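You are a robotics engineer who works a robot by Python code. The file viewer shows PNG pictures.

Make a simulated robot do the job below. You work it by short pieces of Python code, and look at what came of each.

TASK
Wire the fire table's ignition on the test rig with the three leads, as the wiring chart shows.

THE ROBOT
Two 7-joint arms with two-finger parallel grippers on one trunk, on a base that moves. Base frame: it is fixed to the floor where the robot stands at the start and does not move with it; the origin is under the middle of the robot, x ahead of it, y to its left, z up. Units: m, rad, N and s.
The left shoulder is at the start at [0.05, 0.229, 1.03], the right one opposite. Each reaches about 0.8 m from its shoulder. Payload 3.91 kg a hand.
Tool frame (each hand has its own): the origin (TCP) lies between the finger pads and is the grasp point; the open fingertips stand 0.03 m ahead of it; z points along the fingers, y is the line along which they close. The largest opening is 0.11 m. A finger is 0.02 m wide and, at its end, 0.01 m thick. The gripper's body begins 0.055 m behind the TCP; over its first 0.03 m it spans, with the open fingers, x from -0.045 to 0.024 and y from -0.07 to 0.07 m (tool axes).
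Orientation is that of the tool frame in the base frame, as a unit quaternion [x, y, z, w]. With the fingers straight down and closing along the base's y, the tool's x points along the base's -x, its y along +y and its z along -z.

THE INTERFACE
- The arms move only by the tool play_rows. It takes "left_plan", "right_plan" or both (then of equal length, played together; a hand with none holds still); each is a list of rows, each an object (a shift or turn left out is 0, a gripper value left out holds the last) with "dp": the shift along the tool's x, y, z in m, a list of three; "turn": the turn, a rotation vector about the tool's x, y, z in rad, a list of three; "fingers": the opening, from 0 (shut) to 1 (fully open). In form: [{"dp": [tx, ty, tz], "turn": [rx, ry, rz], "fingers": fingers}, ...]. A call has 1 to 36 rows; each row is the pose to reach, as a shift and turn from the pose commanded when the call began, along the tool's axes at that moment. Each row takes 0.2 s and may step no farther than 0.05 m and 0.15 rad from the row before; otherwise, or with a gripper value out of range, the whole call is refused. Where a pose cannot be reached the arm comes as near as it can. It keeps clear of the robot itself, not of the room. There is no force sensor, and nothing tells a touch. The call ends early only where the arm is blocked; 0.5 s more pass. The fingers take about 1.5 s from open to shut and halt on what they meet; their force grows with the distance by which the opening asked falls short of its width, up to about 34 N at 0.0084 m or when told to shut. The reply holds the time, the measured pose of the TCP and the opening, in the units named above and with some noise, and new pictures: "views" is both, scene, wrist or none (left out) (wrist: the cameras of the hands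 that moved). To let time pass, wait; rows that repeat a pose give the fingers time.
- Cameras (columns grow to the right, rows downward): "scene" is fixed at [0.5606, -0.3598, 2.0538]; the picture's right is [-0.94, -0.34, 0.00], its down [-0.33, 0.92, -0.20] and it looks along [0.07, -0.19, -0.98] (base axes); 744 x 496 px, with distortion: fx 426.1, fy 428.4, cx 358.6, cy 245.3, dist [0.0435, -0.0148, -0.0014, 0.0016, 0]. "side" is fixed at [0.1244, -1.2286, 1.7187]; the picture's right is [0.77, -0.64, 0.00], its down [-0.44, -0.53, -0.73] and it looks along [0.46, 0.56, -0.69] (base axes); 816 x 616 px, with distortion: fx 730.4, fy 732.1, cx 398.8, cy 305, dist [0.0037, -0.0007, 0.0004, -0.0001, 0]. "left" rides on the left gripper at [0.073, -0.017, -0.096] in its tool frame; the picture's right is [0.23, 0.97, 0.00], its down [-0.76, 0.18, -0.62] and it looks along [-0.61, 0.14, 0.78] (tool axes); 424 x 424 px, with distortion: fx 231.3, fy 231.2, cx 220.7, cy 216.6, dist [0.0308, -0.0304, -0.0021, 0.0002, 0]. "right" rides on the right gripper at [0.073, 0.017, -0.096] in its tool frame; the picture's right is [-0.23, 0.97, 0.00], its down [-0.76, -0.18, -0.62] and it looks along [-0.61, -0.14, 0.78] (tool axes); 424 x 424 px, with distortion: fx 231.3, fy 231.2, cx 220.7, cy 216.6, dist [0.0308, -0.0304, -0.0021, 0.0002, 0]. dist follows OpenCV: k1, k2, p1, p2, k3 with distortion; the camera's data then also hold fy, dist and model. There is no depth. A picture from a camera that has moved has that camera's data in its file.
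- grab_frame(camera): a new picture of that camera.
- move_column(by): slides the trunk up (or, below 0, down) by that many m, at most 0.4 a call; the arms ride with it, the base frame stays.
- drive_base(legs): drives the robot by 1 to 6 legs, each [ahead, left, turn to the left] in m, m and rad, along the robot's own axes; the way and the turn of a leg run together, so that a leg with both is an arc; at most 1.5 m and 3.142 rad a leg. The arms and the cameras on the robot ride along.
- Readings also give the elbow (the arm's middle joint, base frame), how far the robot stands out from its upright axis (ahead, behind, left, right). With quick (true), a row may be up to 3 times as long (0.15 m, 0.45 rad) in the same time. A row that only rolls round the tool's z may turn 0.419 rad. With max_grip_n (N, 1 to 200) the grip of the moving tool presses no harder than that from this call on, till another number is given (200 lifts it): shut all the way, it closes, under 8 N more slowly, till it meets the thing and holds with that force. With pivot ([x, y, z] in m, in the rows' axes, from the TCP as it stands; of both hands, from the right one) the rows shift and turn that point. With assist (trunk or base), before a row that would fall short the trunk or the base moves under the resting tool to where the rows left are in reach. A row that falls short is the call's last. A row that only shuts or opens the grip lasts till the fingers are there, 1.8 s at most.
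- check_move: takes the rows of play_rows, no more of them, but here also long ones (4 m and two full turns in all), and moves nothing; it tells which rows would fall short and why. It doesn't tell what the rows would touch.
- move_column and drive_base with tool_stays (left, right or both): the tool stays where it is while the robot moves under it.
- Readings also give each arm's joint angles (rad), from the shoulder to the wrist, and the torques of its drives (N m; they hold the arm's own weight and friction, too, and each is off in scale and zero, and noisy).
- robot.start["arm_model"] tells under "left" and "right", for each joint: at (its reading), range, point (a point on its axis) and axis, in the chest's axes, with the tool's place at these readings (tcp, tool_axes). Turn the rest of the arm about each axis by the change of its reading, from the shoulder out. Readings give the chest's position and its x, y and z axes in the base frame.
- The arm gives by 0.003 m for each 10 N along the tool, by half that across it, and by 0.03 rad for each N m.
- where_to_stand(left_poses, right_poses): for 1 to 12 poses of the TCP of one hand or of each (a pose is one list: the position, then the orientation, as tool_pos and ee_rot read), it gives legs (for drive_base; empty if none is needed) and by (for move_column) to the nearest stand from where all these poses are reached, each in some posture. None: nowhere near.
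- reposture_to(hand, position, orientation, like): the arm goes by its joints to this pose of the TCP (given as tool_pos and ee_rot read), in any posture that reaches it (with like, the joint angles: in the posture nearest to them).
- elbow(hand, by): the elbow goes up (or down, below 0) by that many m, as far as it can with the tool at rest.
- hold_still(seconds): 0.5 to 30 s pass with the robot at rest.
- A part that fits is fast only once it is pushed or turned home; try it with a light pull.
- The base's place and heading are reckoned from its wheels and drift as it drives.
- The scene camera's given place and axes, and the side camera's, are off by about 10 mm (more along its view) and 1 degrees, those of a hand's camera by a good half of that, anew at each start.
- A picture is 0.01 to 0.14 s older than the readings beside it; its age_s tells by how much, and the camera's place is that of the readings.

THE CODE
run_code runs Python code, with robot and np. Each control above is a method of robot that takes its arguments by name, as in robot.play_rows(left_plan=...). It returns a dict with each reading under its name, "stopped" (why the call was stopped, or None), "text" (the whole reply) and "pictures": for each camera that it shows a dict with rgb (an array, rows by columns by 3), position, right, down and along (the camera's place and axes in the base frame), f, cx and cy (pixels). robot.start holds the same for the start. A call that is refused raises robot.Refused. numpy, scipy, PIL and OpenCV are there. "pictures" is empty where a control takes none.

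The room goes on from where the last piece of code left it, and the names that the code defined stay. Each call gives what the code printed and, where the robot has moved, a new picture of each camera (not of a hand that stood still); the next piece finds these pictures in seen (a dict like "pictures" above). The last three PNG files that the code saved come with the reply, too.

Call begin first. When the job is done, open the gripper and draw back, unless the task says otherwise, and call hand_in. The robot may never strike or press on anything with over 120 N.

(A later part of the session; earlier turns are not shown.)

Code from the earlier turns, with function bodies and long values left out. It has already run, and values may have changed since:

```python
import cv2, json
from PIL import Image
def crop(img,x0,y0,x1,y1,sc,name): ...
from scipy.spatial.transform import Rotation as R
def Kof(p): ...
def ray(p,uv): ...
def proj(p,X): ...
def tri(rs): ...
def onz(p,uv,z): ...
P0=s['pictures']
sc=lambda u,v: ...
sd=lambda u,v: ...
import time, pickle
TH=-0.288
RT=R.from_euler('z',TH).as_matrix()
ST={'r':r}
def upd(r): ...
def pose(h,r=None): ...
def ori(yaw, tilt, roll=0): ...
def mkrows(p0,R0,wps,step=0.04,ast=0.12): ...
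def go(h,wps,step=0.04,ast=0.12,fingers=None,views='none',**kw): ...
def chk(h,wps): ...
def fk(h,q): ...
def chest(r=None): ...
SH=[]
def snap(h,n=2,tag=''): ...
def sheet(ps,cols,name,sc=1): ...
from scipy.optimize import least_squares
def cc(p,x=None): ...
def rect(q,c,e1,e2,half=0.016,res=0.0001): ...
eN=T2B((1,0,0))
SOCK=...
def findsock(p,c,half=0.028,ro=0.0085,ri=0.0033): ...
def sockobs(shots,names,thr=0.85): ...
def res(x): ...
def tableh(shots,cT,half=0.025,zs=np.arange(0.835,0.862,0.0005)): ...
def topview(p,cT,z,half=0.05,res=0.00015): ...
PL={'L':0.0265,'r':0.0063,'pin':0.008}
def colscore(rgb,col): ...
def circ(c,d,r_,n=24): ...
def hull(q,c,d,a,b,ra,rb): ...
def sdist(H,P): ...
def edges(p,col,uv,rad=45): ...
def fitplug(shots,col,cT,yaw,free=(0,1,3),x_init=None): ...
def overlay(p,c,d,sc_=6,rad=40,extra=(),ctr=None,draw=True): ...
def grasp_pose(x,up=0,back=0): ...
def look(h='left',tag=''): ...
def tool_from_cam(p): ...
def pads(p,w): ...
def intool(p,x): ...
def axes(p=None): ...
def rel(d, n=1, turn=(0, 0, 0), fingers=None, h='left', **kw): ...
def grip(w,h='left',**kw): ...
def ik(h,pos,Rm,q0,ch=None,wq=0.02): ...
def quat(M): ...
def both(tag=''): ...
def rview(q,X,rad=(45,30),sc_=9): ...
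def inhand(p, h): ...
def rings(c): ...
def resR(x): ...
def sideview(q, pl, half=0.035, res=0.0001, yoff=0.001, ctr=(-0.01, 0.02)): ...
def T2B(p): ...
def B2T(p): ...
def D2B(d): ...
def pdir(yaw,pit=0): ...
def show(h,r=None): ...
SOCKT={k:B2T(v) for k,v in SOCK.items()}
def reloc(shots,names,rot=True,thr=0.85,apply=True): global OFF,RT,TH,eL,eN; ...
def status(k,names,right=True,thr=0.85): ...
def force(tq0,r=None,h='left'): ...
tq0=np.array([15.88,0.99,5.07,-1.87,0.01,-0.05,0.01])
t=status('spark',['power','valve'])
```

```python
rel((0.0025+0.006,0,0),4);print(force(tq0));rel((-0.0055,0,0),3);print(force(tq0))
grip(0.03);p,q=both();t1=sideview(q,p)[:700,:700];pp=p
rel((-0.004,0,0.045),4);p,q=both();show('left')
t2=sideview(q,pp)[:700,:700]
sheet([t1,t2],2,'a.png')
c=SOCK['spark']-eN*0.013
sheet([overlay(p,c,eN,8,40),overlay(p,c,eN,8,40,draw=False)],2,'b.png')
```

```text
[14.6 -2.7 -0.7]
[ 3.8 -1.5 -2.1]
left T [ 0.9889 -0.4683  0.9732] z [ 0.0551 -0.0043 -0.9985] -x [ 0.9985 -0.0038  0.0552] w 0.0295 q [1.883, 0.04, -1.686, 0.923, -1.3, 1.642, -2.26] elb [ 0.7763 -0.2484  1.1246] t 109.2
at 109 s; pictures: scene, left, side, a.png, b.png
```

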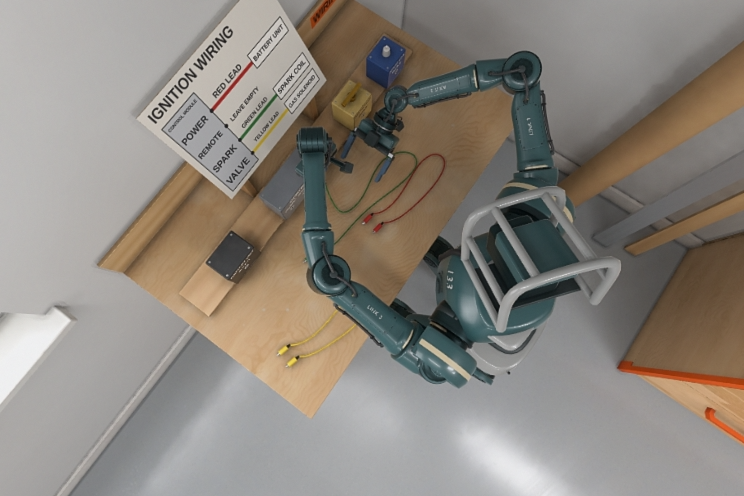

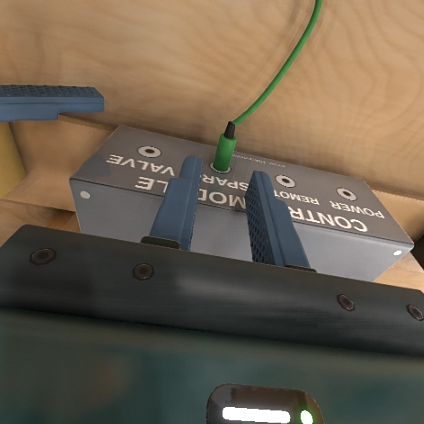

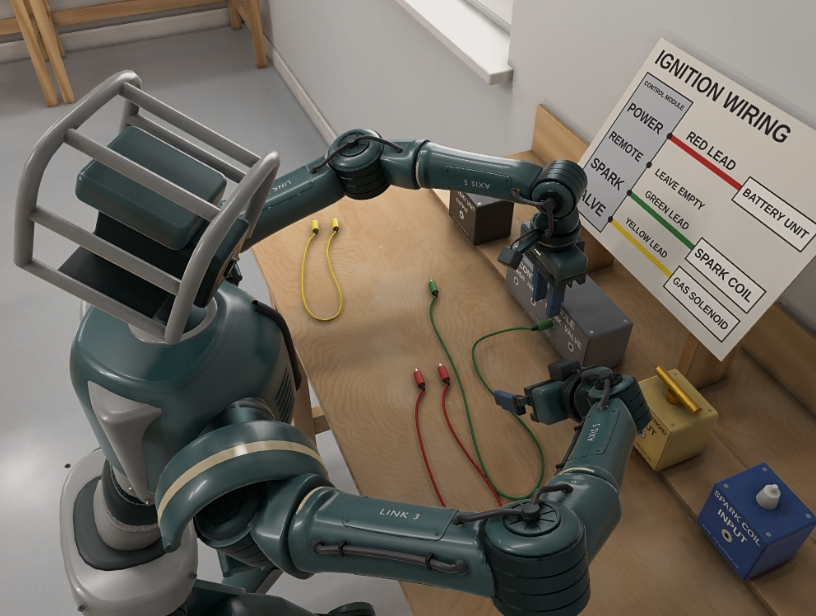

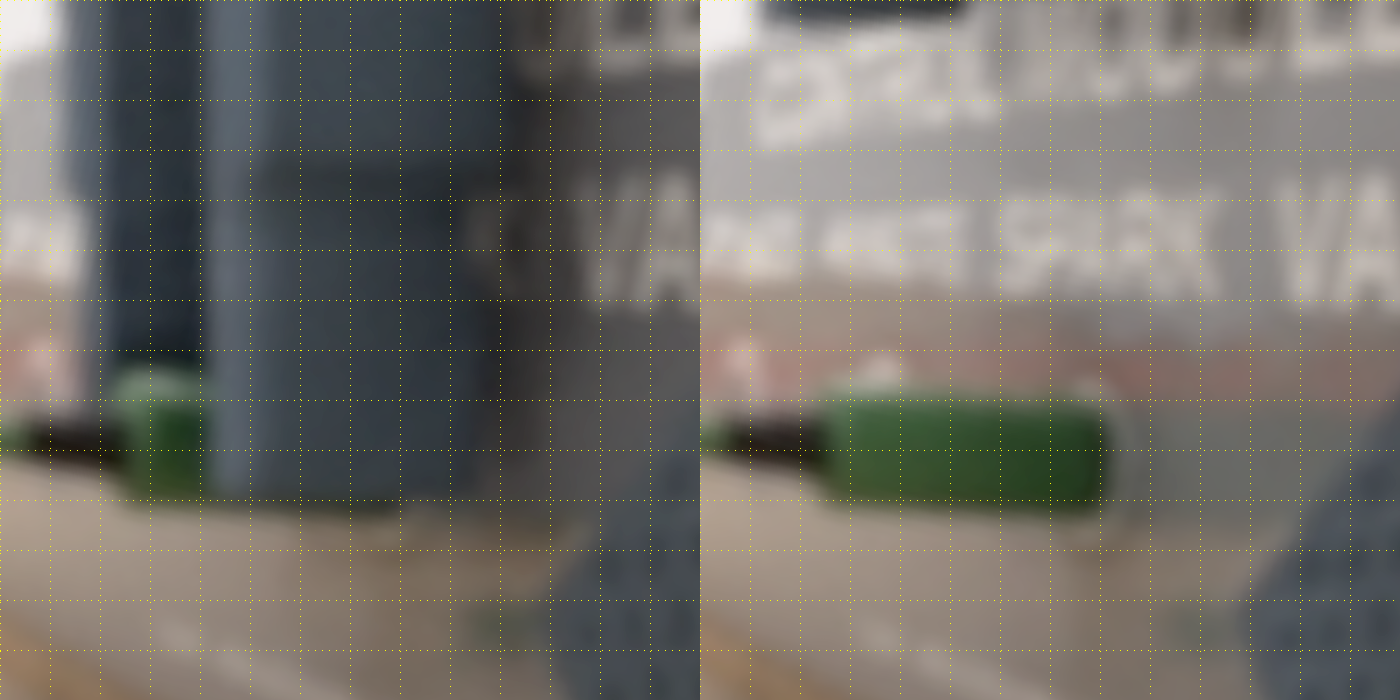

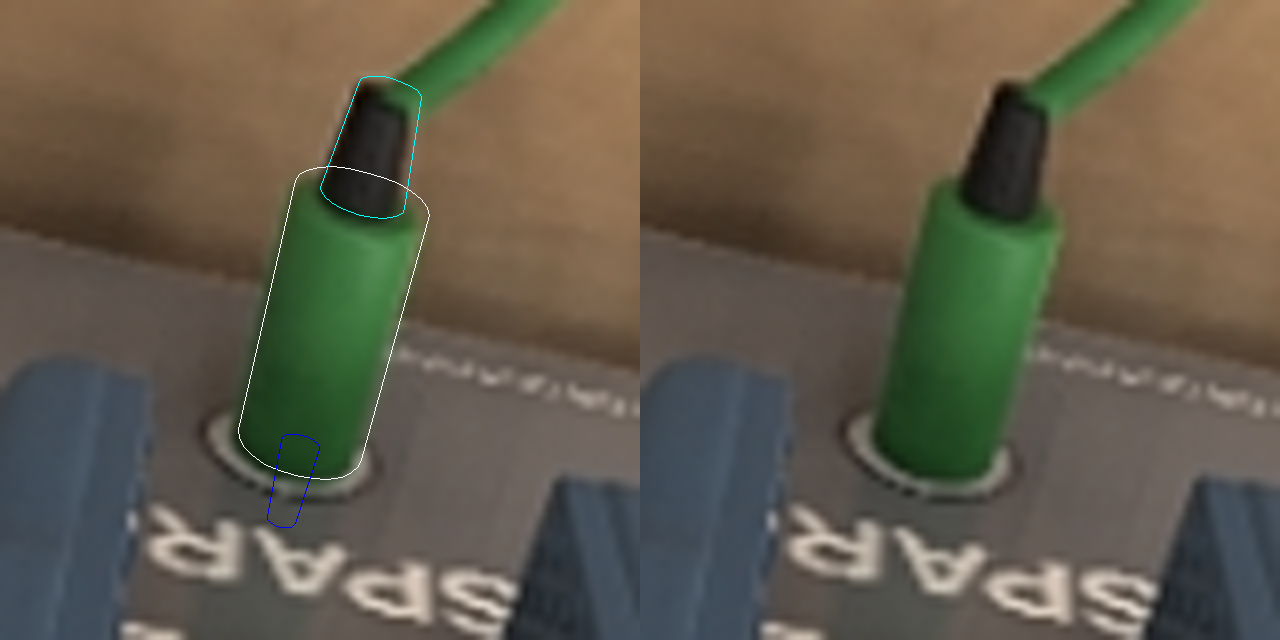

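```python
def onn(q,uv,n_):
    o,d=ray(q,uv);oT,dT=B2T(o),d@RT;return oT+dT*(n_-oT[0])/dT[0]
wa=[s_ for s_ in SH if s_['tag']=='warn'][0];f_=lambda u,v:(423-u/1.6,423-v/1.6)
for nm,uv,n_ in[('coiltip',f_(572,452),1.045),('coil insulator shoulder',f_(572,462),1.035),('handle top',f_(390,423),1.045),('solbox top front',f_(400,468),1.007),('coilbox top front',f_(600,504),1.007)]:
    print(nm,onn(cc(wa),uv,n_))
print(B2T(tri([ray(P0['scene'],sc(604,222)),ray(P0['side'],sd(697,622))])[0]),B2T(tri([ray(P0['scene'],sc(708,82)),ray(P0['side'],sd(935,866))])[0]),B2T(tri([ray(P0['scene'],sc(538,375)),ray(P0['side'],sd(479,481))])[0]))
TILT=3;AL=0.0025;DZ=0.027
g2=np.array([0.8905,-0.272,0,np.radians(80)])
go('left',[(T2B((0.94,-0.44,0.99)),ori(10,TILT)),(T2B((0.89,-0.32,0.96)),ori(80,TILT))]);p=look();show('left')
go('left',[grasp_pose(g2,0.03,0.0)]);p=look();show('left')
x,e,n_=fitplug([p],'green',g2[:2],g2[3]);print(x,e,n_,intool(p,x));g2=x
sheet([overlay(p,T2B(x[:3]),pdir(x[3]),6,60,pads(p,ST['r']['left_gripper_width']))],1,'a.png')
```

```text
coiltip [ 1.045  -0.8672  0.9799]
coil insulator shoulder [ 1.035  -0.8595  0.973 ]
handle top [ 1.045  -0.6959  0.9759]
solbox top front [ 1.007  -0.6959  0.9515]
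coilbox top front [ 1.007  -0.8643  0.9495]
[ 1.0545 -0.7052  0.9631] [ 1.0559 -0.8742  0.9711] [ 1.021  -0.5545  0.9426]
left T [ 0.8892 -0.32    0.9607] z [ 0.0068  0.0556 -0.9984] -x [0.1734 0.9833 0.056 ] w 0.0295 q [2.066, 0.599, -1.85, 1.693, -1.204, 1.581, -0.709] elb [ 0.7192 -0.0799  1.1534] t 112.6
left T [ 0.8896 -0.275   0.9107] z [ 0.0082  0.0571 -0.9983] -x [0.1761 0.9827 0.0576] w 0.0295 q [2.014, 0.724, -1.929, 1.77, -1.297, 1.499, -0.768] elb [ 0.708  -0.0484  1.1277] t 113.9
[ 0.8905 -0.2748  0.8531  1.3745  0.      0.026   0.0064] 0.2216108694441999 [104] (array([ 0.0004,  0.0003, -0.0574]), np.float64(-1.1527255578855953))
at 114 s; pictures: scene, left, side, a.png
```

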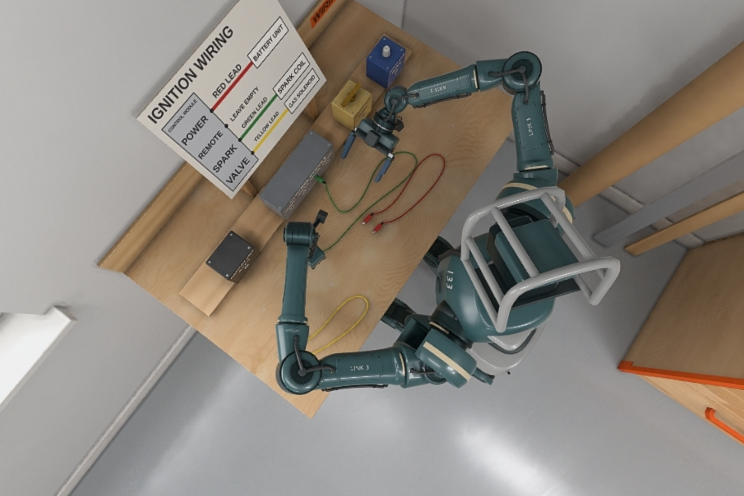

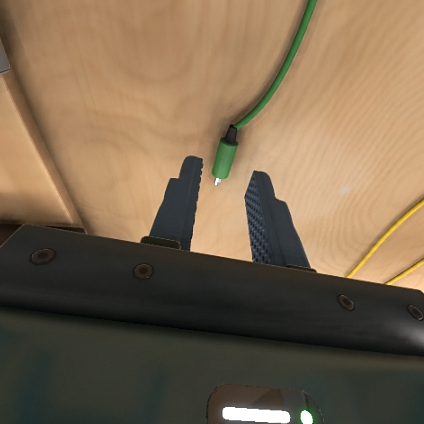

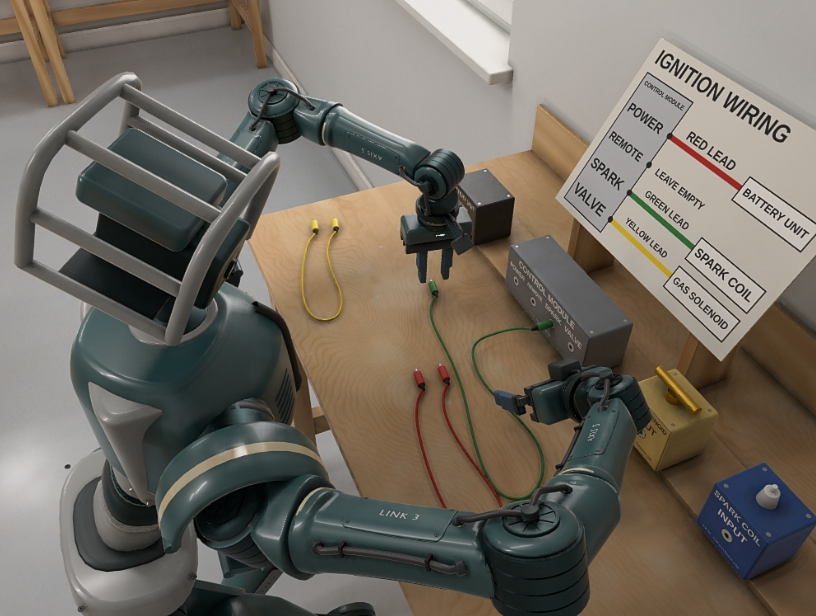

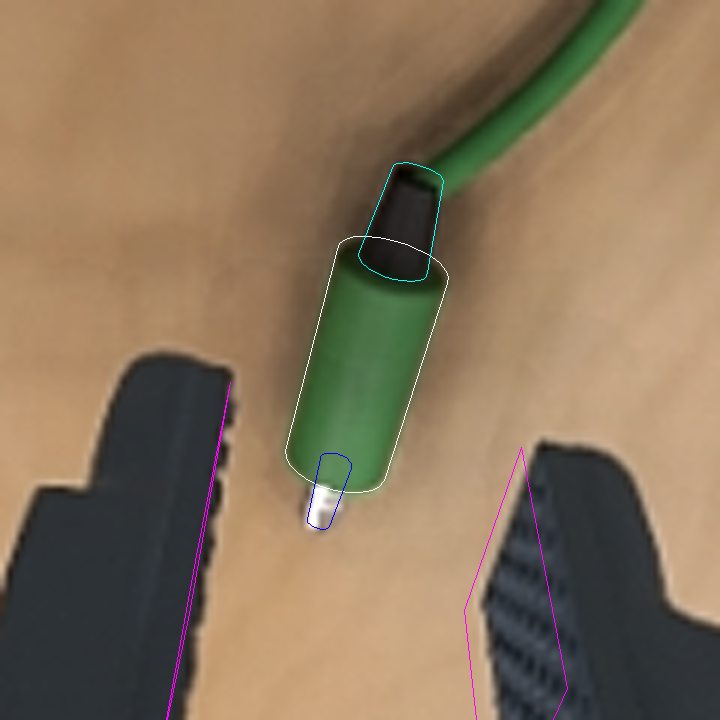

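```python
def servo_plug(x,col,p,up,yoff=0.001):
    v,a=intool(p,x);d=np.array([v[0]-AL,v[1]-yoff,v[2]+DZ+up]);n=max(2,int(np.linalg.norm(d)/0.008)+1)
    rel(d,n,turn=(0,0,np.radians(a)));p=look()
    x,e,n_=fitplug([p],col,x[:2],x[3]);print('fit',x[:4],round(e,2),n_,intool(p,x),'z',B2T(tool_from_cam(p)[0])[2].round(4),ST['r']['left_joint torques'])
    return x,p
def x2H(p,x):
    tp,tR=tool_from_cam(p);c=tR.T@(T2B(x[:3])-tp);d=tR.T@pdir(x[3],x[4]);return np.array([c[0],c[1],c[2],-np.arcsin(d[2]),0])
def hview(p,H,sc_=7):
    c,d=inhand(p,H);return [overlay(p,c,d,sc_,40,ctr=(226,180)),overlay(p,c,d,sc_,40,ctr=(226,180),draw=False)]
DZ=0.0268
g2,p=servo_plug(g2,'green',p,0.005)
g2,p=servo_plug(g2,'green',p,0.0)
H=x2H(p,g2);print(H);t0=hview(p,H);H[1]=0.001
grip(0);p=look();t1=hview(p,H);print(ST['r']['left_joint torques'],ST['r']['left_gripper_width'])
rel((0,0,0.04),4);p=look();t2=hview(p,H);show('left')
sheet([t0[0],t1[0],t2[0]],3,'a.png')
```

```text
fit [ 0.8906 -0.2726  0.8531  1.3628] 0.21 [117] (array([ 0.003 ,  0.002 , -0.0324]), np.float64(-0.7142013024434827)) z 0.8855 [12.92, -2.02, 5.8, -1.9, 0.02, 0.0, 0.0]
fit [ 0.8904 -0.2732  0.8531  1.3671] 0.25 [118] (array([ 0.0026,  0.0009, -0.0273]), np.float64(0.04448499968443607)) z 0.8804 [11.8, -1.5, 5.34, -1.99, -0.04, 0.08, 0.0]
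[-0.0011  0.0009  0.0274 -0.0507  0.    ]
[11.31, -1.27, 4.64, -1.43, 0.11, 0.31, -0.01] 0.0114
left T [ 0.89   -0.2765  0.9191] z [ 0.0105  0.0556 -0.9984] -x [0.2033 0.9775 0.0566] w 0.0114 q [2.012, 0.723, -1.901, 1.763, -1.293, 1.525, -0.794] elb [ 0.7026 -0.0474  1.1272] t 119.7
at 120 s; pictures: scene, left, side, a.png
```

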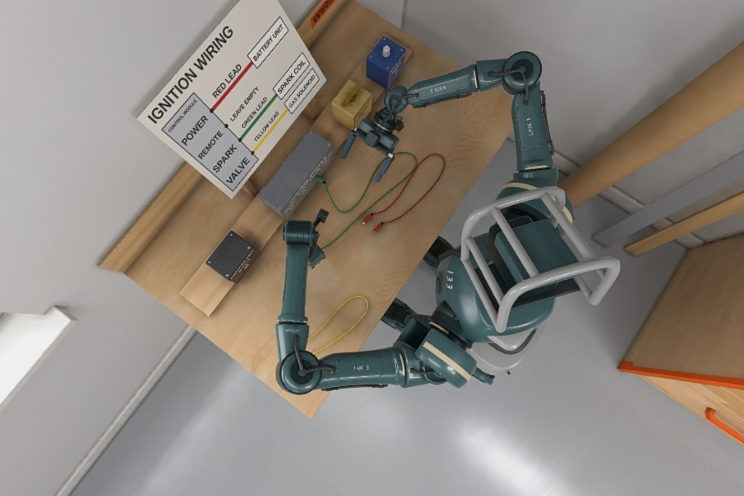

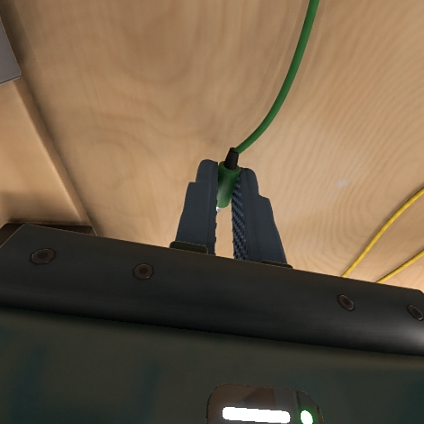

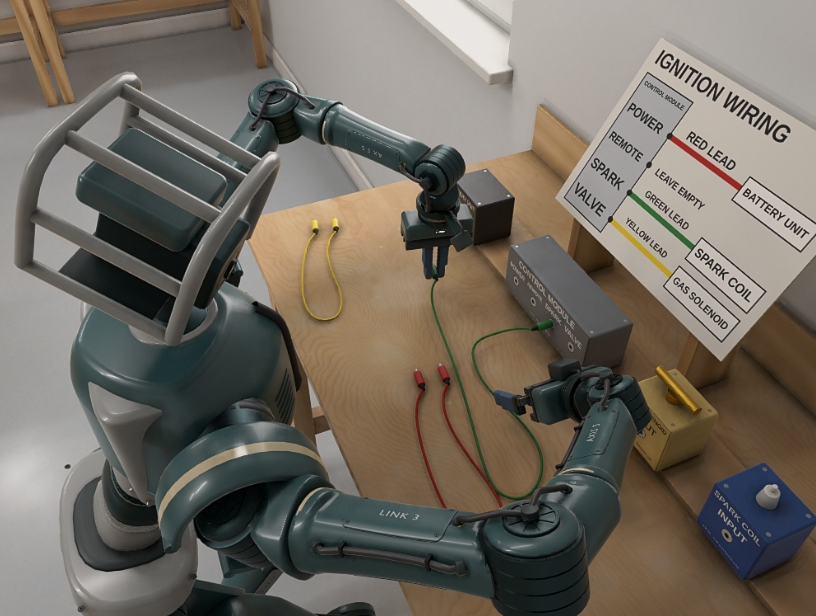

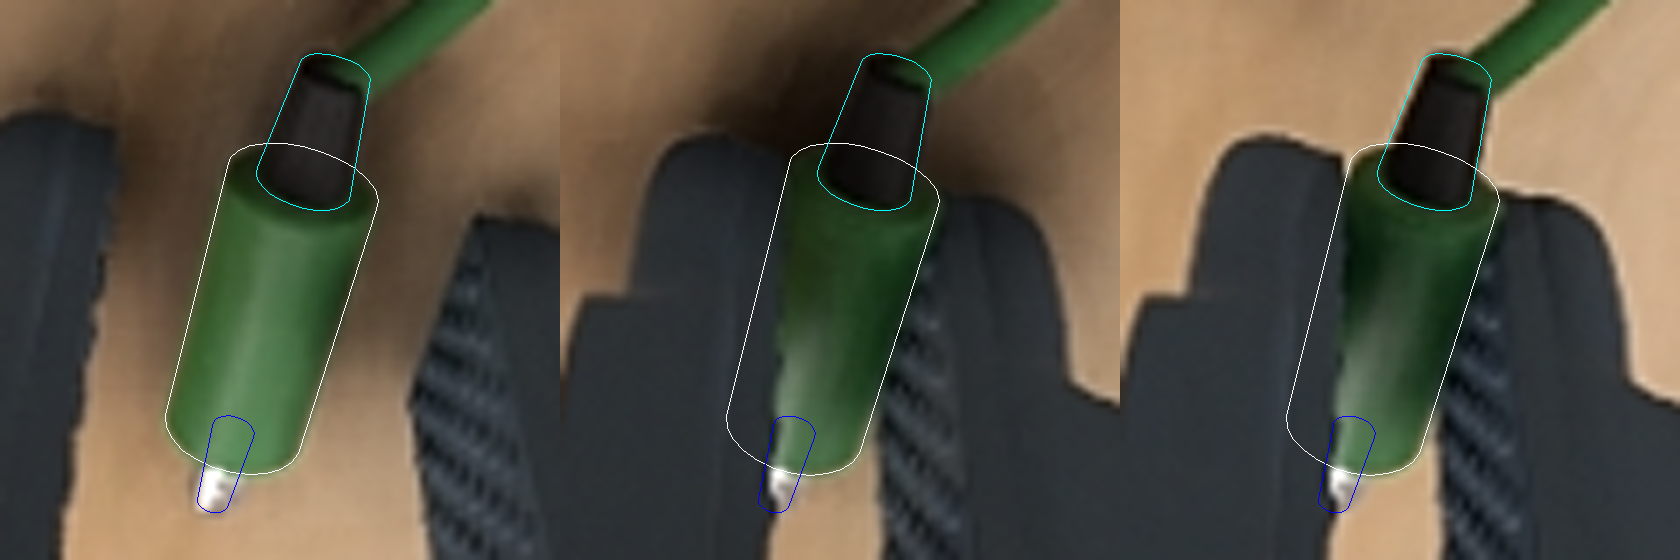

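```python
go('right',[(T2B((0.88,-0.62,0.97)),ori(85,42)),(T2B((0.86,-0.68,1.04)),ori(85,40))]);show('right')
go('left',[(T2B((0.90,-0.32,0.96)),ori(60,TILT)),(T2B((0.92,-0.48,0.98)),ori(0,TILT))],step=0.02,ast=0.08);show('left')
def baseT():
    x_,y_,h_=ST['r']['robot x, y, heading'];return B2T((x_,y_,0))[:2],h_-TH
def legto(n_,l_,hd):
    b,h_=baseT();d=R.from_euler('z',-h_).apply([n_-b[0],l_-b[1],0]);return [[float(d[0]),float(d[1]),0],[0,0,float(np.radians(hd)-h_)]]
print(baseT(),legto(0.42,-0.70,-25))
r=upd(robot.drive_base(legs=legto(0.42,-0.70,-25),tool_stays='left'));print(r['text'][-400:]);show('left');show('right');print(baseT())
```

```text
right T [ 0.8624 -0.6786  1.0418] z [ 0.056   0.6458 -0.7614] -x [0.0669 0.7585 0.6482] w 0.1098 q [-0.541, 2.194, 0.705, 1.759, -0.431, 1.15, 2.056] elb [ 0.5857 -0.9387  1.1883] t 121.3
left T [ 0.9206 -0.4783  0.9809] z [ 0.0594 -0.0058 -0.9982] -x [ 0.9982 -0.0057  0.0594] w 0.0115 q [1.95, 0.155, -1.66, 1.297, -1.253, 1.613, -2.005] elb [ 0.7674 -0.2143  1.1408] t 125.4
(array([ 0.4305, -0.4688]), np.float64(-0.00871135434847814)) [[-0.008467968377298742, -0.23128918703886284, 0], [0, 0, -0.42762095865010424]]
.196, 0.707, 1.758, -0.429, 1.152, 2.054]
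right_joint torques: [9.06, 5.71, 6.19, -3.42, 0.47, -0.26, -0.04]
right_elbow: [0.0129, -1.2503, 1.1858]
trunk travel left (down, up): [-0.249, 0.254]
robot x, y, heading: [0.2056, -0.7874, -0.717]
stands out: [0.506, 0.295, 0.594, 0.546]
chest position: [0.2039, -0.7847, 1.0287]
chest axes: [[0.7524, -0.6587, 0.0], [0.6587, 0.7524, 0.0], [0.0, 0.0, 1.0]]
left T [ 0.919  -0.4727  0.9807] z [ 0.0549 -0.0023 -0.9985] -x [ 0.9985 -0.0018  0.0549] w 0.0114 q [2.105, 1.438, -1.674, 1.936, -1.388, 1.908, -2.189] elb [ 0.7353 -0.2561  1.0594] t 134.1
right T [ 0.7255 -1.0657  1.0406] z [ 0.3181  0.5671 -0.7598] -x [0.3722 0.6623 0.6502] w 0.1098 q [-0.541, 2.196, 0.707, 1.758, -0.429, 1.152, 2.054] elb [ 0.3663 -1.1947  1.1858] t 134.1
(array([ 0.4209, -0.6963]), np.float64(-0.4317113543484781))
at 134 s; pictures: scene, right, left, side
```

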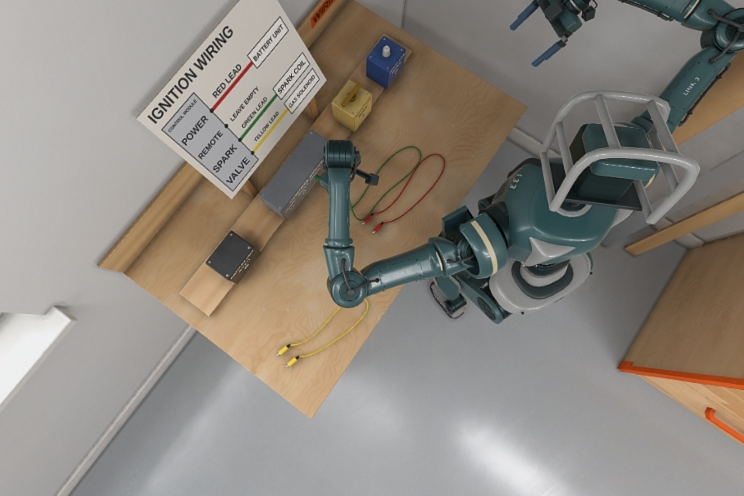

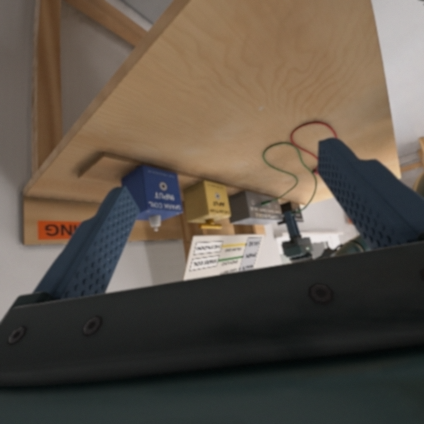

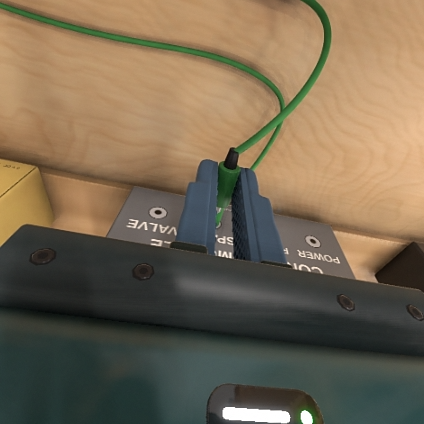

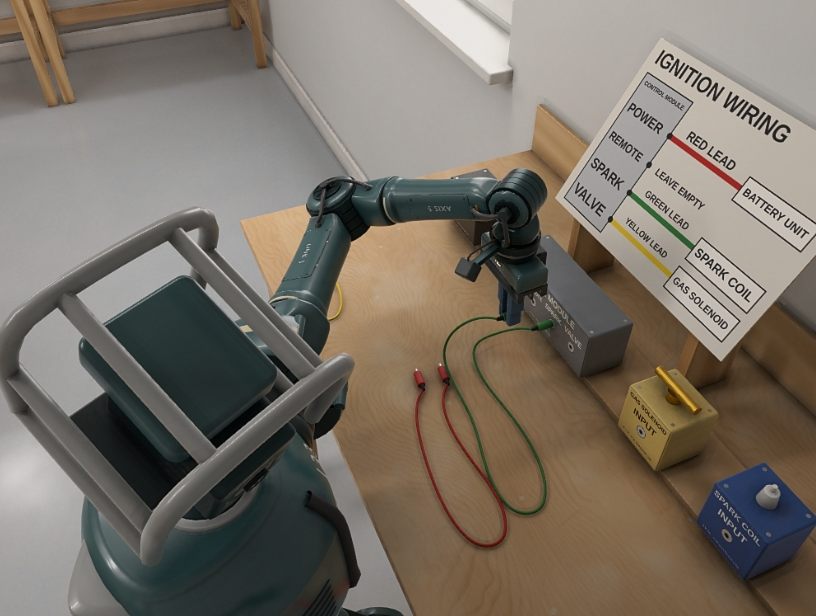

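```python
p=look();reloc([p],['power','valve'])
go('left',[(T2B((0.92,-0.62,0.98)),ori(0,TILT))],step=0.02);p1=look();show('left')
go('left',[(T2B((0.93,-0.74,0.97)),ori(0,TILT))],step=0.02);p2=look();show('left')
sd1=robot.grab_frame(camera='side')['pictures']['side']['rgb']
go('left',[(T2B((0.93,-0.84,0.96)),ori(0,TILT))],step=0.02);p3=look();show('left')
sheet([p1,p2,p3],3,'a.png');Image.fromarray(sd1).save('b.png')
```

```text
[(0, 'power', 0.91), (0, 'valve', 0.92)]
shift T [-0.0006  0.001  -0.0002] rot 0.00016086258187332264 res [ 0.1  0.1 -0.1 -0.  -0.1  0. ]
left T [ 0.9203 -0.6205  0.9809] z [ 0.0552 -0.0043 -0.9985] -x [ 0.9985 -0.0019  0.0552] w 0.0114 q [2.023, 1.033, -1.676, 1.876, -1.314, 1.752, -1.857] elb [ 0.8141 -0.3459  1.1054] t 137.2
left T [ 0.9306 -0.7398  0.971 ] z [ 0.0504  0.0011 -0.9987] -x [ 0.9987 -0.0021  0.0503] w 0.0114 q [1.953, 0.663, -1.688, 1.623, -1.312, 1.669, -1.756] elb [ 0.8489 -0.4497  1.1208] t 139.5
left T [ 0.929  -0.8398  0.9589] z [ 0.0464  0.0007 -0.9989] -x [0.9989 0.0041 0.0464] w 0.0114 q [1.89, 0.351, -1.676, 1.333, -1.33, 1.642, -1.724] elb [ 0.8514 -0.5497  1.1198] t 141.6
at 142 s; pictures: scene, left, side, a.png, b.png
```

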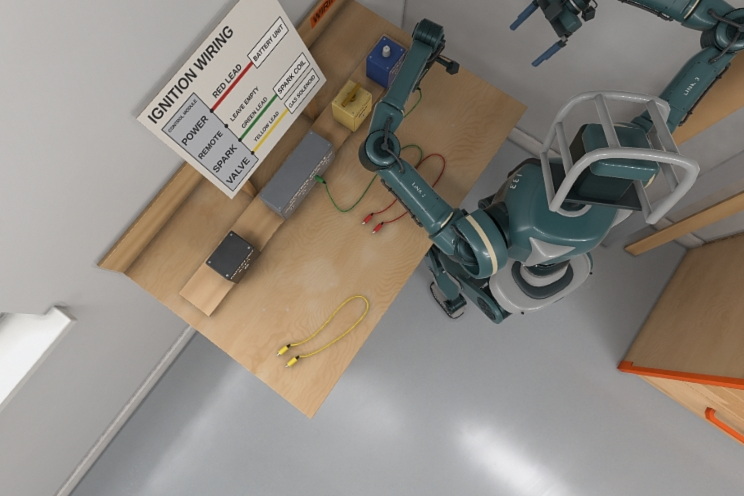

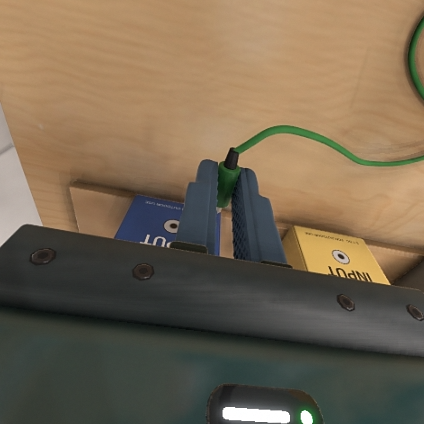

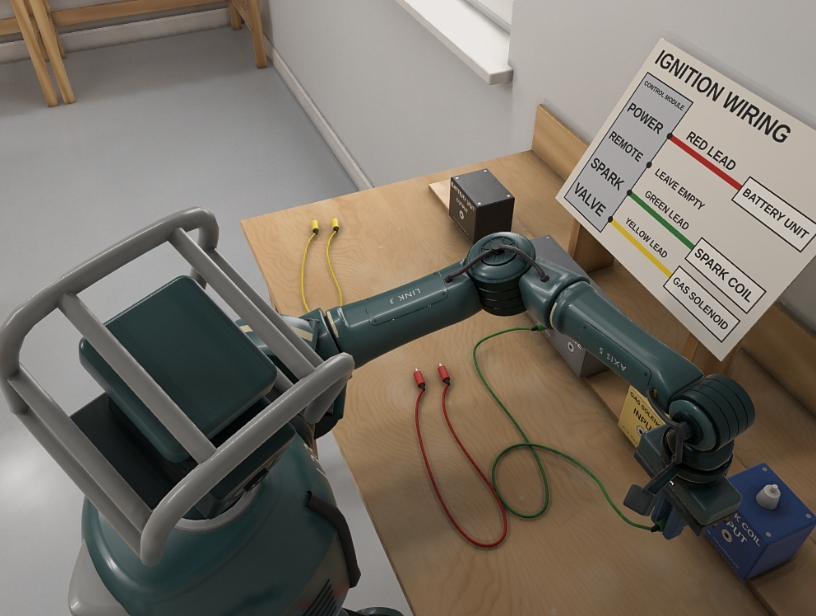

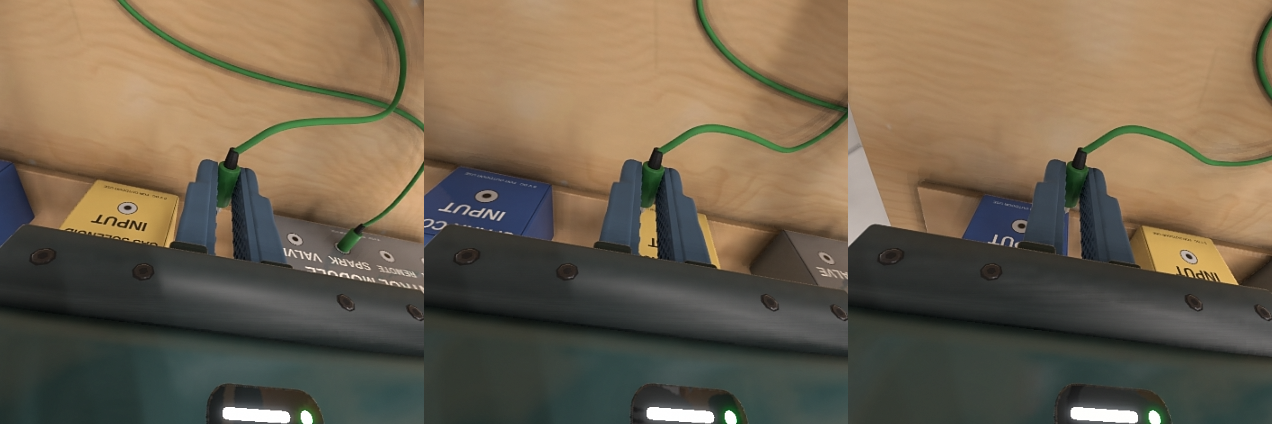

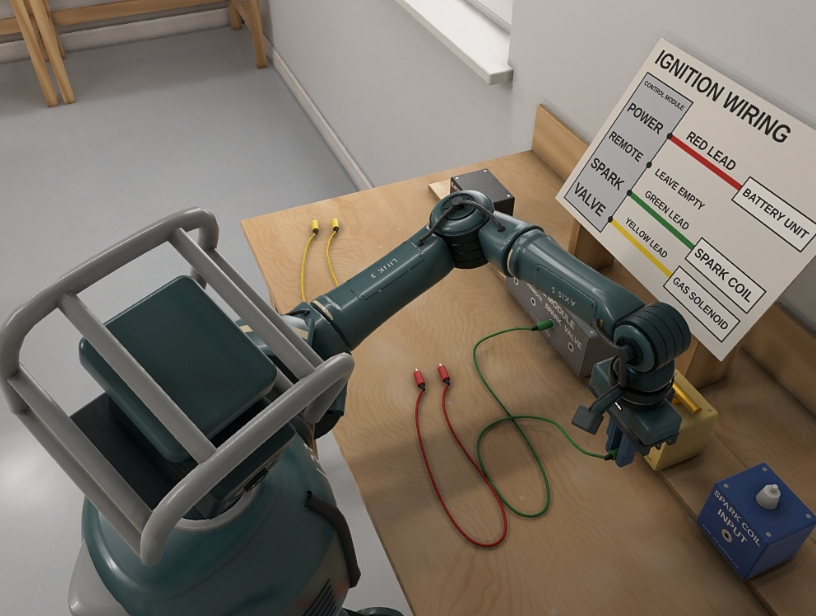

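```python
CS=[p1,p2,p3]
for pt in[(0.965,-0.825,0.927),(0.965,-0.90,0.927)]:
    go('left',[(T2B(pt),ori(0,TILT))],step=0.02);CS.append(look());show('left')
def trisock(shots,k,thr=0.8,zfix=None):
    ob=sockobs(shots,[k],thr);print([(i,round(float(s_),2),(B2T(findsock(shots[i],SOCK[k])[2])).round(4)) for i,_,u,s_ in ob])
    Q=[cc(p_) for p_ in shots]
    def rs(x): return np.concatenate([proj(Q[i],x)[0]-uv for i,_,uv,_ in ob]+[[0 if zfix is None else (x[2]-zfix)/0.0003]])
    f=least_squares(rs,SOCK[k],x_scale=0.001);print(k,B2T(f.x),f.fun.round(1));return f.x
trisock(CS,'coil');X=trisock(CS,'coil',zfix=0.897);trisock(CS,'sol',0.7);Y=trisock(CS,'sol',0.7,zfix=0.897)
sheet(CS[3:],2,'a.png',1.5)
```

```text
left T [ 0.9646 -0.8233  0.927 ] z [ 0.0605  0.0006 -0.9982] -x [ 0.9982 -0.0001  0.0605] w 0.0114 q [1.843, 0.386, -1.73, 1.285, -1.37, 1.578, -1.827] elb [ 0.8587 -0.5413  1.1075] t 143.1
left T [ 0.9656 -0.9004  0.9261] z [ 0.0464  0.0006 -0.9989] -x [0.9989 0.0002 0.0464] w 0.0114 q [1.799, 0.106, -1.712, 0.923, -1.363, 1.602, -1.902] elb [ 0.8409 -0.6249  1.0986] t 144.8
[(1, 0.94, array([ 1.0075, -0.8686,  0.8982])), (2, 0.81, array([ 1.0075, -0.8684,  0.8989])), (3, 0.93, array([ 1.0075, -0.8679,  0.8973]))]
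coil [ 1.0067 -0.868   0.8988] [ 0.2 -0.2  0.6 -0.6 -0.6  0.6  0. ]
[(1, 0.94, array([ 1.0075, -0.8686,  0.8982])), (2, 0.81, array([ 1.0075, -0.8684,  0.8989])), (3, 0.93, array([ 1.0075, -0.8679,  0.8973]))]
coil [ 1.0083 -0.8685  0.897 ] [ 0.9 -0.   0.1 -0.8 -0.8  0.4  0.2]
[(0, 0.72, array([ 1.0075, -0.6995,  0.8972])), (2, 0.72, array([ 1.0075, -0.6988,  0.8983])), (3, 0.74, array([ 1.0075, -0.698 ,  0.8966]))]
sol [ 1.0068 -0.6992  0.898 ] [ 0.   0.  -0.1 -0.7  0.   0.6  0. ]
[(0, 0.72, array([ 1.0075, -0.6995,  0.8972])), (2, 0.72, array([ 1.0075, -0.6988,  0.8983])), (3, 0.74, array([ 1.0075, -0.698 ,  0.8966]))]
sol [ 1.0073 -0.6987  0.8971] [ 0.8 -0.1 -0.3 -1.  -0.4  0.2  0.4]
at 145 s; pictures: scene, left, side, a.png
```

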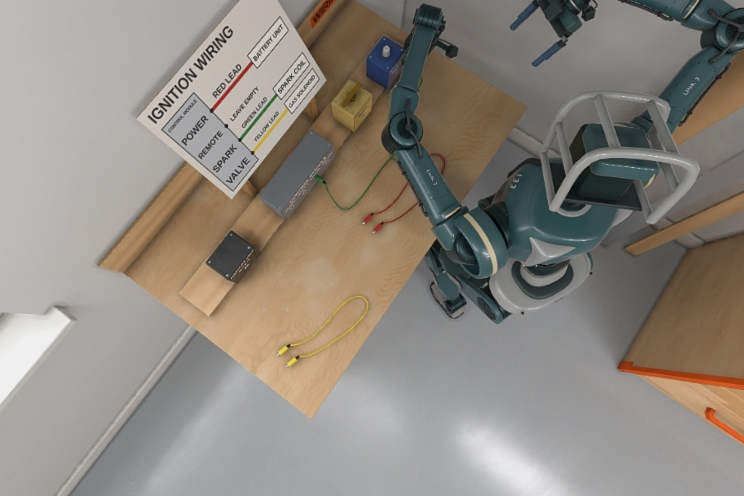

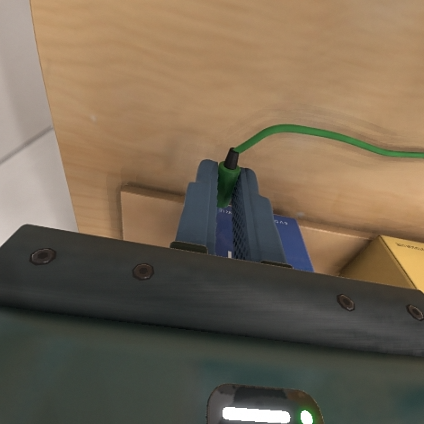

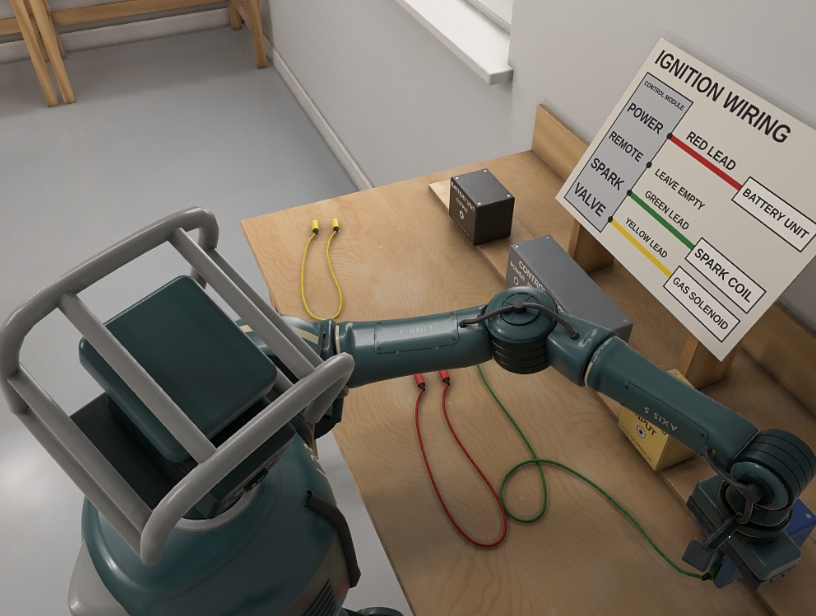

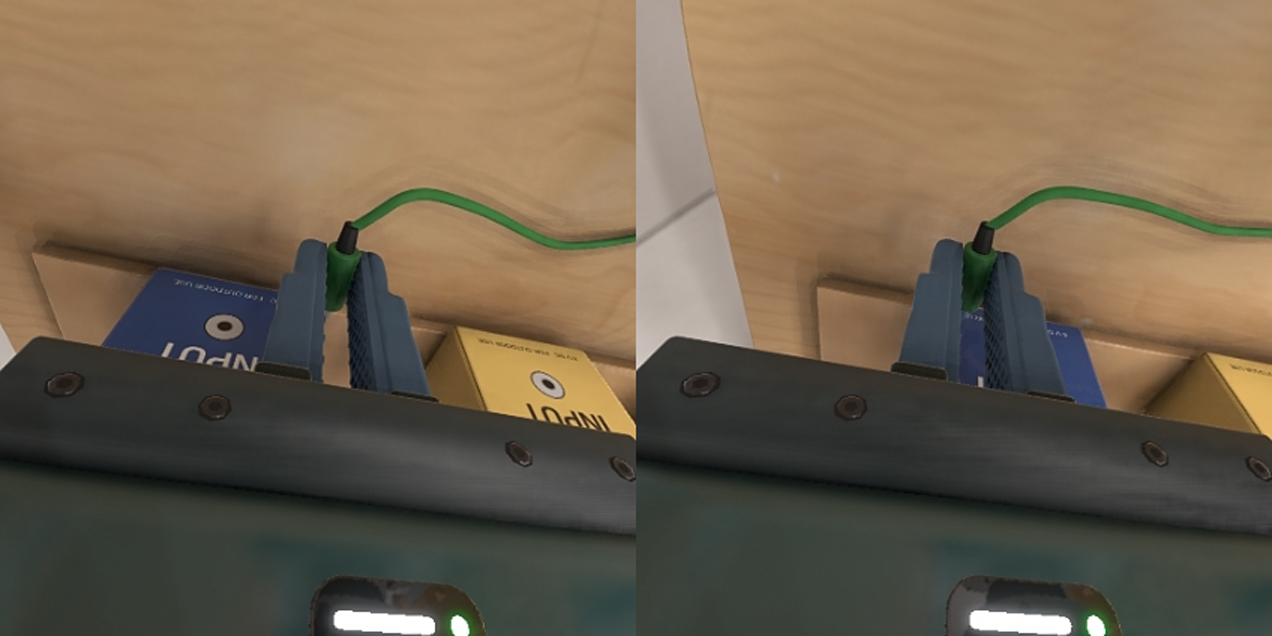

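```python
SOCKT['coil']=np.array([1.0075,-0.868,0.8973]);SOCKT['sol']=np.array([1.0072,-0.6987,0.8973])
for k in SOCK:SOCK[k]=T2B(SOCKT[k])
def tipT(p):
    c,d=inhand(p,H);return B2T(c+d*(PL['L']/2+PL['pin'])),d@RT
def aim(k,gap,p,n=None,dl=0,dz=0):
    # relative move that puts the pin's tip gap before socket k, square to the face
    tip,d=tipT(p);e=SOCKT[k]+[-gap,dl,dz]-tip;A=axes(p);ax=A.T@D2B(np.cross(d,[1,0,0]))
    tp,tR=tool_from_cam(p);piv=A.T@(T2B(tip)-tp)
    rel(A.T@D2B(e),n or max(2,int(np.linalg.norm(e)/0.008)+1),turn=ax,pivot=piv)
aim('coil',0.018,CS[-1]);p=look();print(tipT(p))
W=[(T2B((0.84,-1.02,0.98)),ori(80,45)),(T2B((0.91,-0.985,0.912)),ori(88,48))]
c_=chk('right',W)['text'];print(c_)
if 'every row' in c_:
    go('right',W[:1]);show('right');go('right',W[1:],step=0.02);show('right')
aim('coil',0.008,p)
sheet(status('coil',['coil']),2,'a.png')
```

```text
(array([ 0.9907, -0.8676,  0.8992]), array([1.    , 0.0003, 0.003 ]))
right hand would fall short: row 5, 6, 7 (row 5: joint 1, 2 at its end (1 is at the shoulder); short by 0.023 m and 0.035 rad; another posture of the arm reaches the last pose; with assist the robot looks for a place from which the rows are in reach)
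tip->socket (n,l,z) mm [7.3 0.  0.6] by odom [7.3 0.  0.6] 0 dir [ 1.     -0.0007  0.0029] w 0.0114 tq [16.43, 0.4, 5.0, -1.6, 0.02, -0.02, 0.01]
at 148 s; pictures: scene, left, side, a.png
```

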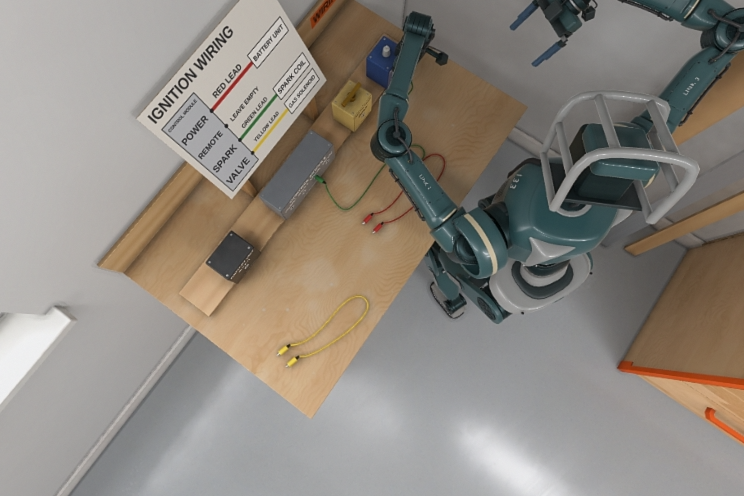

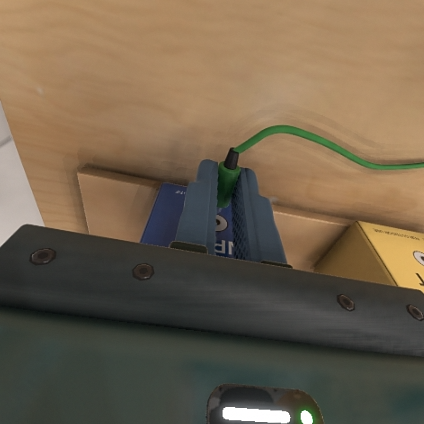

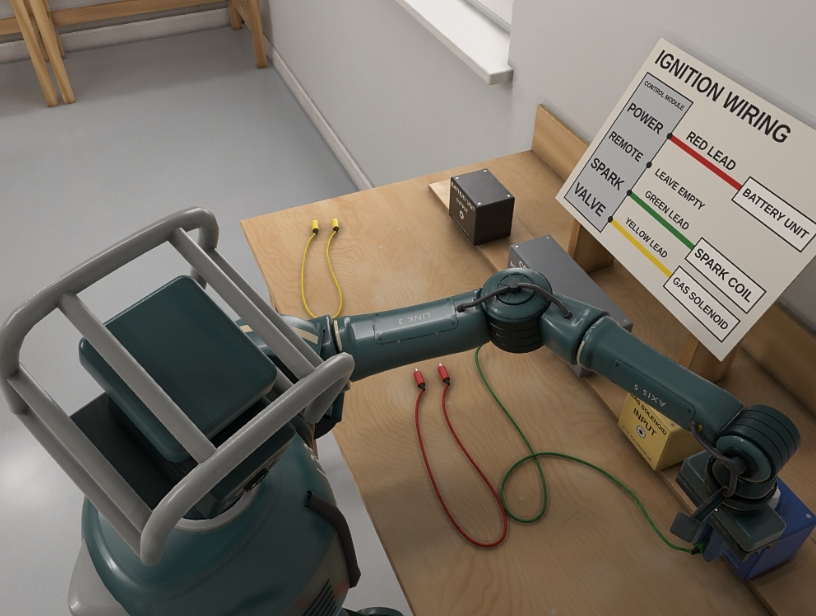

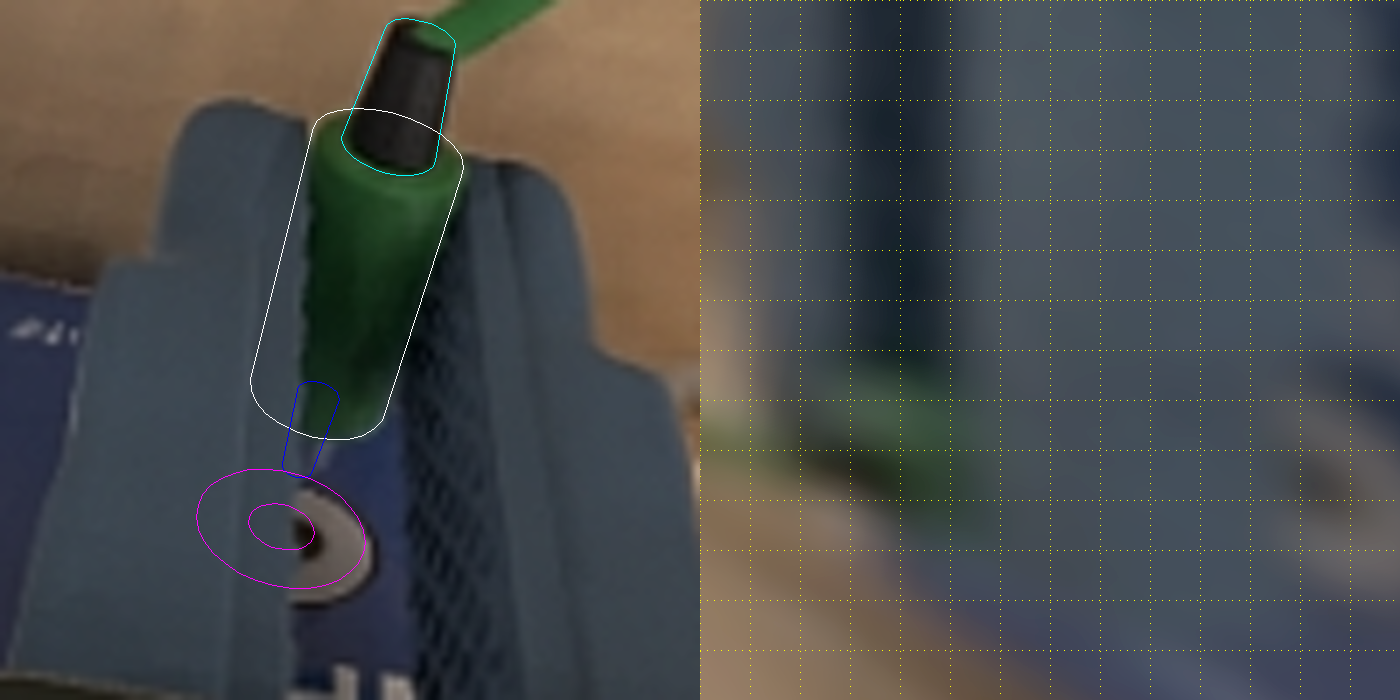

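```python
t_=time.time()
def lookn(n=5,h='left'):
    ps=[]
    for i in range(n):
        upd(robot.hold_still(seconds=0.5));ps.append(snap(h,1));SH.pop()
    p=dict(ps[-1]);p['rgb']=np.mean([a_['rgb'] for a_ in ps],0).round().astype(np.uint8);p['position']=np.mean([a_['position'] for a_ in ps],0)
    M=R.from_matrix(np.array([np.stack([a_['right'],a_['down'],a_['along']],1) for a_ in ps])).mean().as_matrix();p['right'],p['down'],p['along']=M.T
    p['tq']=np.mean([a_['r'][h+'_joint torques'] for a_ in ps],0);p['sd']=np.std([a_['position'] for a_ in ps],0);SH.append(p);return p
def gapmask(p):
    m=np.zeros((424,424),np.uint8)
    c,d=inhand(p,H);tip=proj(cc(p),c+d*(PL['L']/2+PL['pin']))[0]
    cv2.fillPoly(m,[np.array([[218,int(tip[1])+3],[230,int(tip[1])+3],[231,254],[217,252]])],1)
    return m
def partsock(p,k,rng=0.006):
    # ring fit through the gap between the shut fingers; returns point on the face plane
    q=cc(p);m=gapmask(p);vs,us=np.nonzero(m);I=p['rgb'][vs,us].astype(float)
    X=np.array([onn(q,(float(u),float(v)),SOCKT[k][0]) for u,v in zip(us,vs)])
    def rs(y):
        rr=np.hypot(X[:,1]-y[0],X[:,2]-y[1]);sg=lambda a_:1/(1+np.exp(-a_/0.00022))
        B=np.stack([1-sg(rr-0.0030),sg(rr-0.0030)-sg(rr-0.0085),sg(rr-0.0085)-sg(rr-0.0094),sg(rr-0.0094)],1)
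        B=np.hstack([B,B[:,1:2]*(X[:,2:3]-y[1])*100,B[:,3:4]*(X[:,2:3]-y[1])*100])
        w=(np.hypot(X[:,1]-y0[0],X[:,2]-y0[1])<0.0135)
        return (B[w]@np.linalg.lstsq(B[w],I[w],rcond=None)[0]-I[w]).ravel()
    y0=SOCKT[k][1:];best=min([(np.sum(rs(y0+[a_,b_])**2),a_,b_) for a_ in np.arange(-rng,rng,0.001) for b_ in np.arange(-rng,rng,0.001)])
    y0=y0+best[1:];f=least_squares(rs,y0,x_scale=0.001,diff_step=1e-5)
    return np.array([SOCKT[k][0],*f.x]),np.std(f.fun)
p=lookn(6);print(p['sd'],tipT(p),partsock(p,'coil'),time.time()-t_)
pA=p
rel((-0.004,0.045,0),5);pB=lookn(5)
rel((-0.02,0.0,0.05),5);pC=lookn(5)
print(B2T(findsock(pB,SOCK['coil'])[2]),B2T(findsock(pC,SOCK['coil'])[2]))
trisock([pB,pC],'coil');trisock([pB,pC],'sol',0.7)
print(B2T(tri([ray(cc(pB),findsock(pB,SOCK['coil'])[0]),ray(cc(pC),findsock(pC,SOCK['coil'])[0]),ray(cc(pA),proj(cc(pA),T2B(partsock(pA,'coil')[0]))[0])])[0]))
```

```text
[0. 0. 0.] (array([ 1.0002, -0.868 ,  0.8968]), array([ 1.    , -0.0005,  0.0029])) (array([ 1.0075, -0.8671,  0.8991]), np.float64(8.425427389658017)) 6.873799800872803
[ 1.0075 -0.8674  0.8992] [ 1.0075 -0.8676  0.9004]
[(0, 0.91, array([ 1.0075, -0.8674,  0.8992])), (1, 0.92, array([ 1.0075, -0.8676,  0.9004]))]
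coil [ 1.0131 -0.8688  0.8932] [-0. -0.  0.  0.  0.]
[(0, 0.72, array([ 1.0072, -0.6999,  0.899 ])), (1, 0.71, array([ 1.0072, -0.7001,  0.9001]))]
sol [ 1.0091 -0.6977  0.8972] [-0.1  0.2  0.2 -0.2  0. ]
[ 1.0074 -0.8674  0.8997]
at 159 s; pictures: scene, left, side
```

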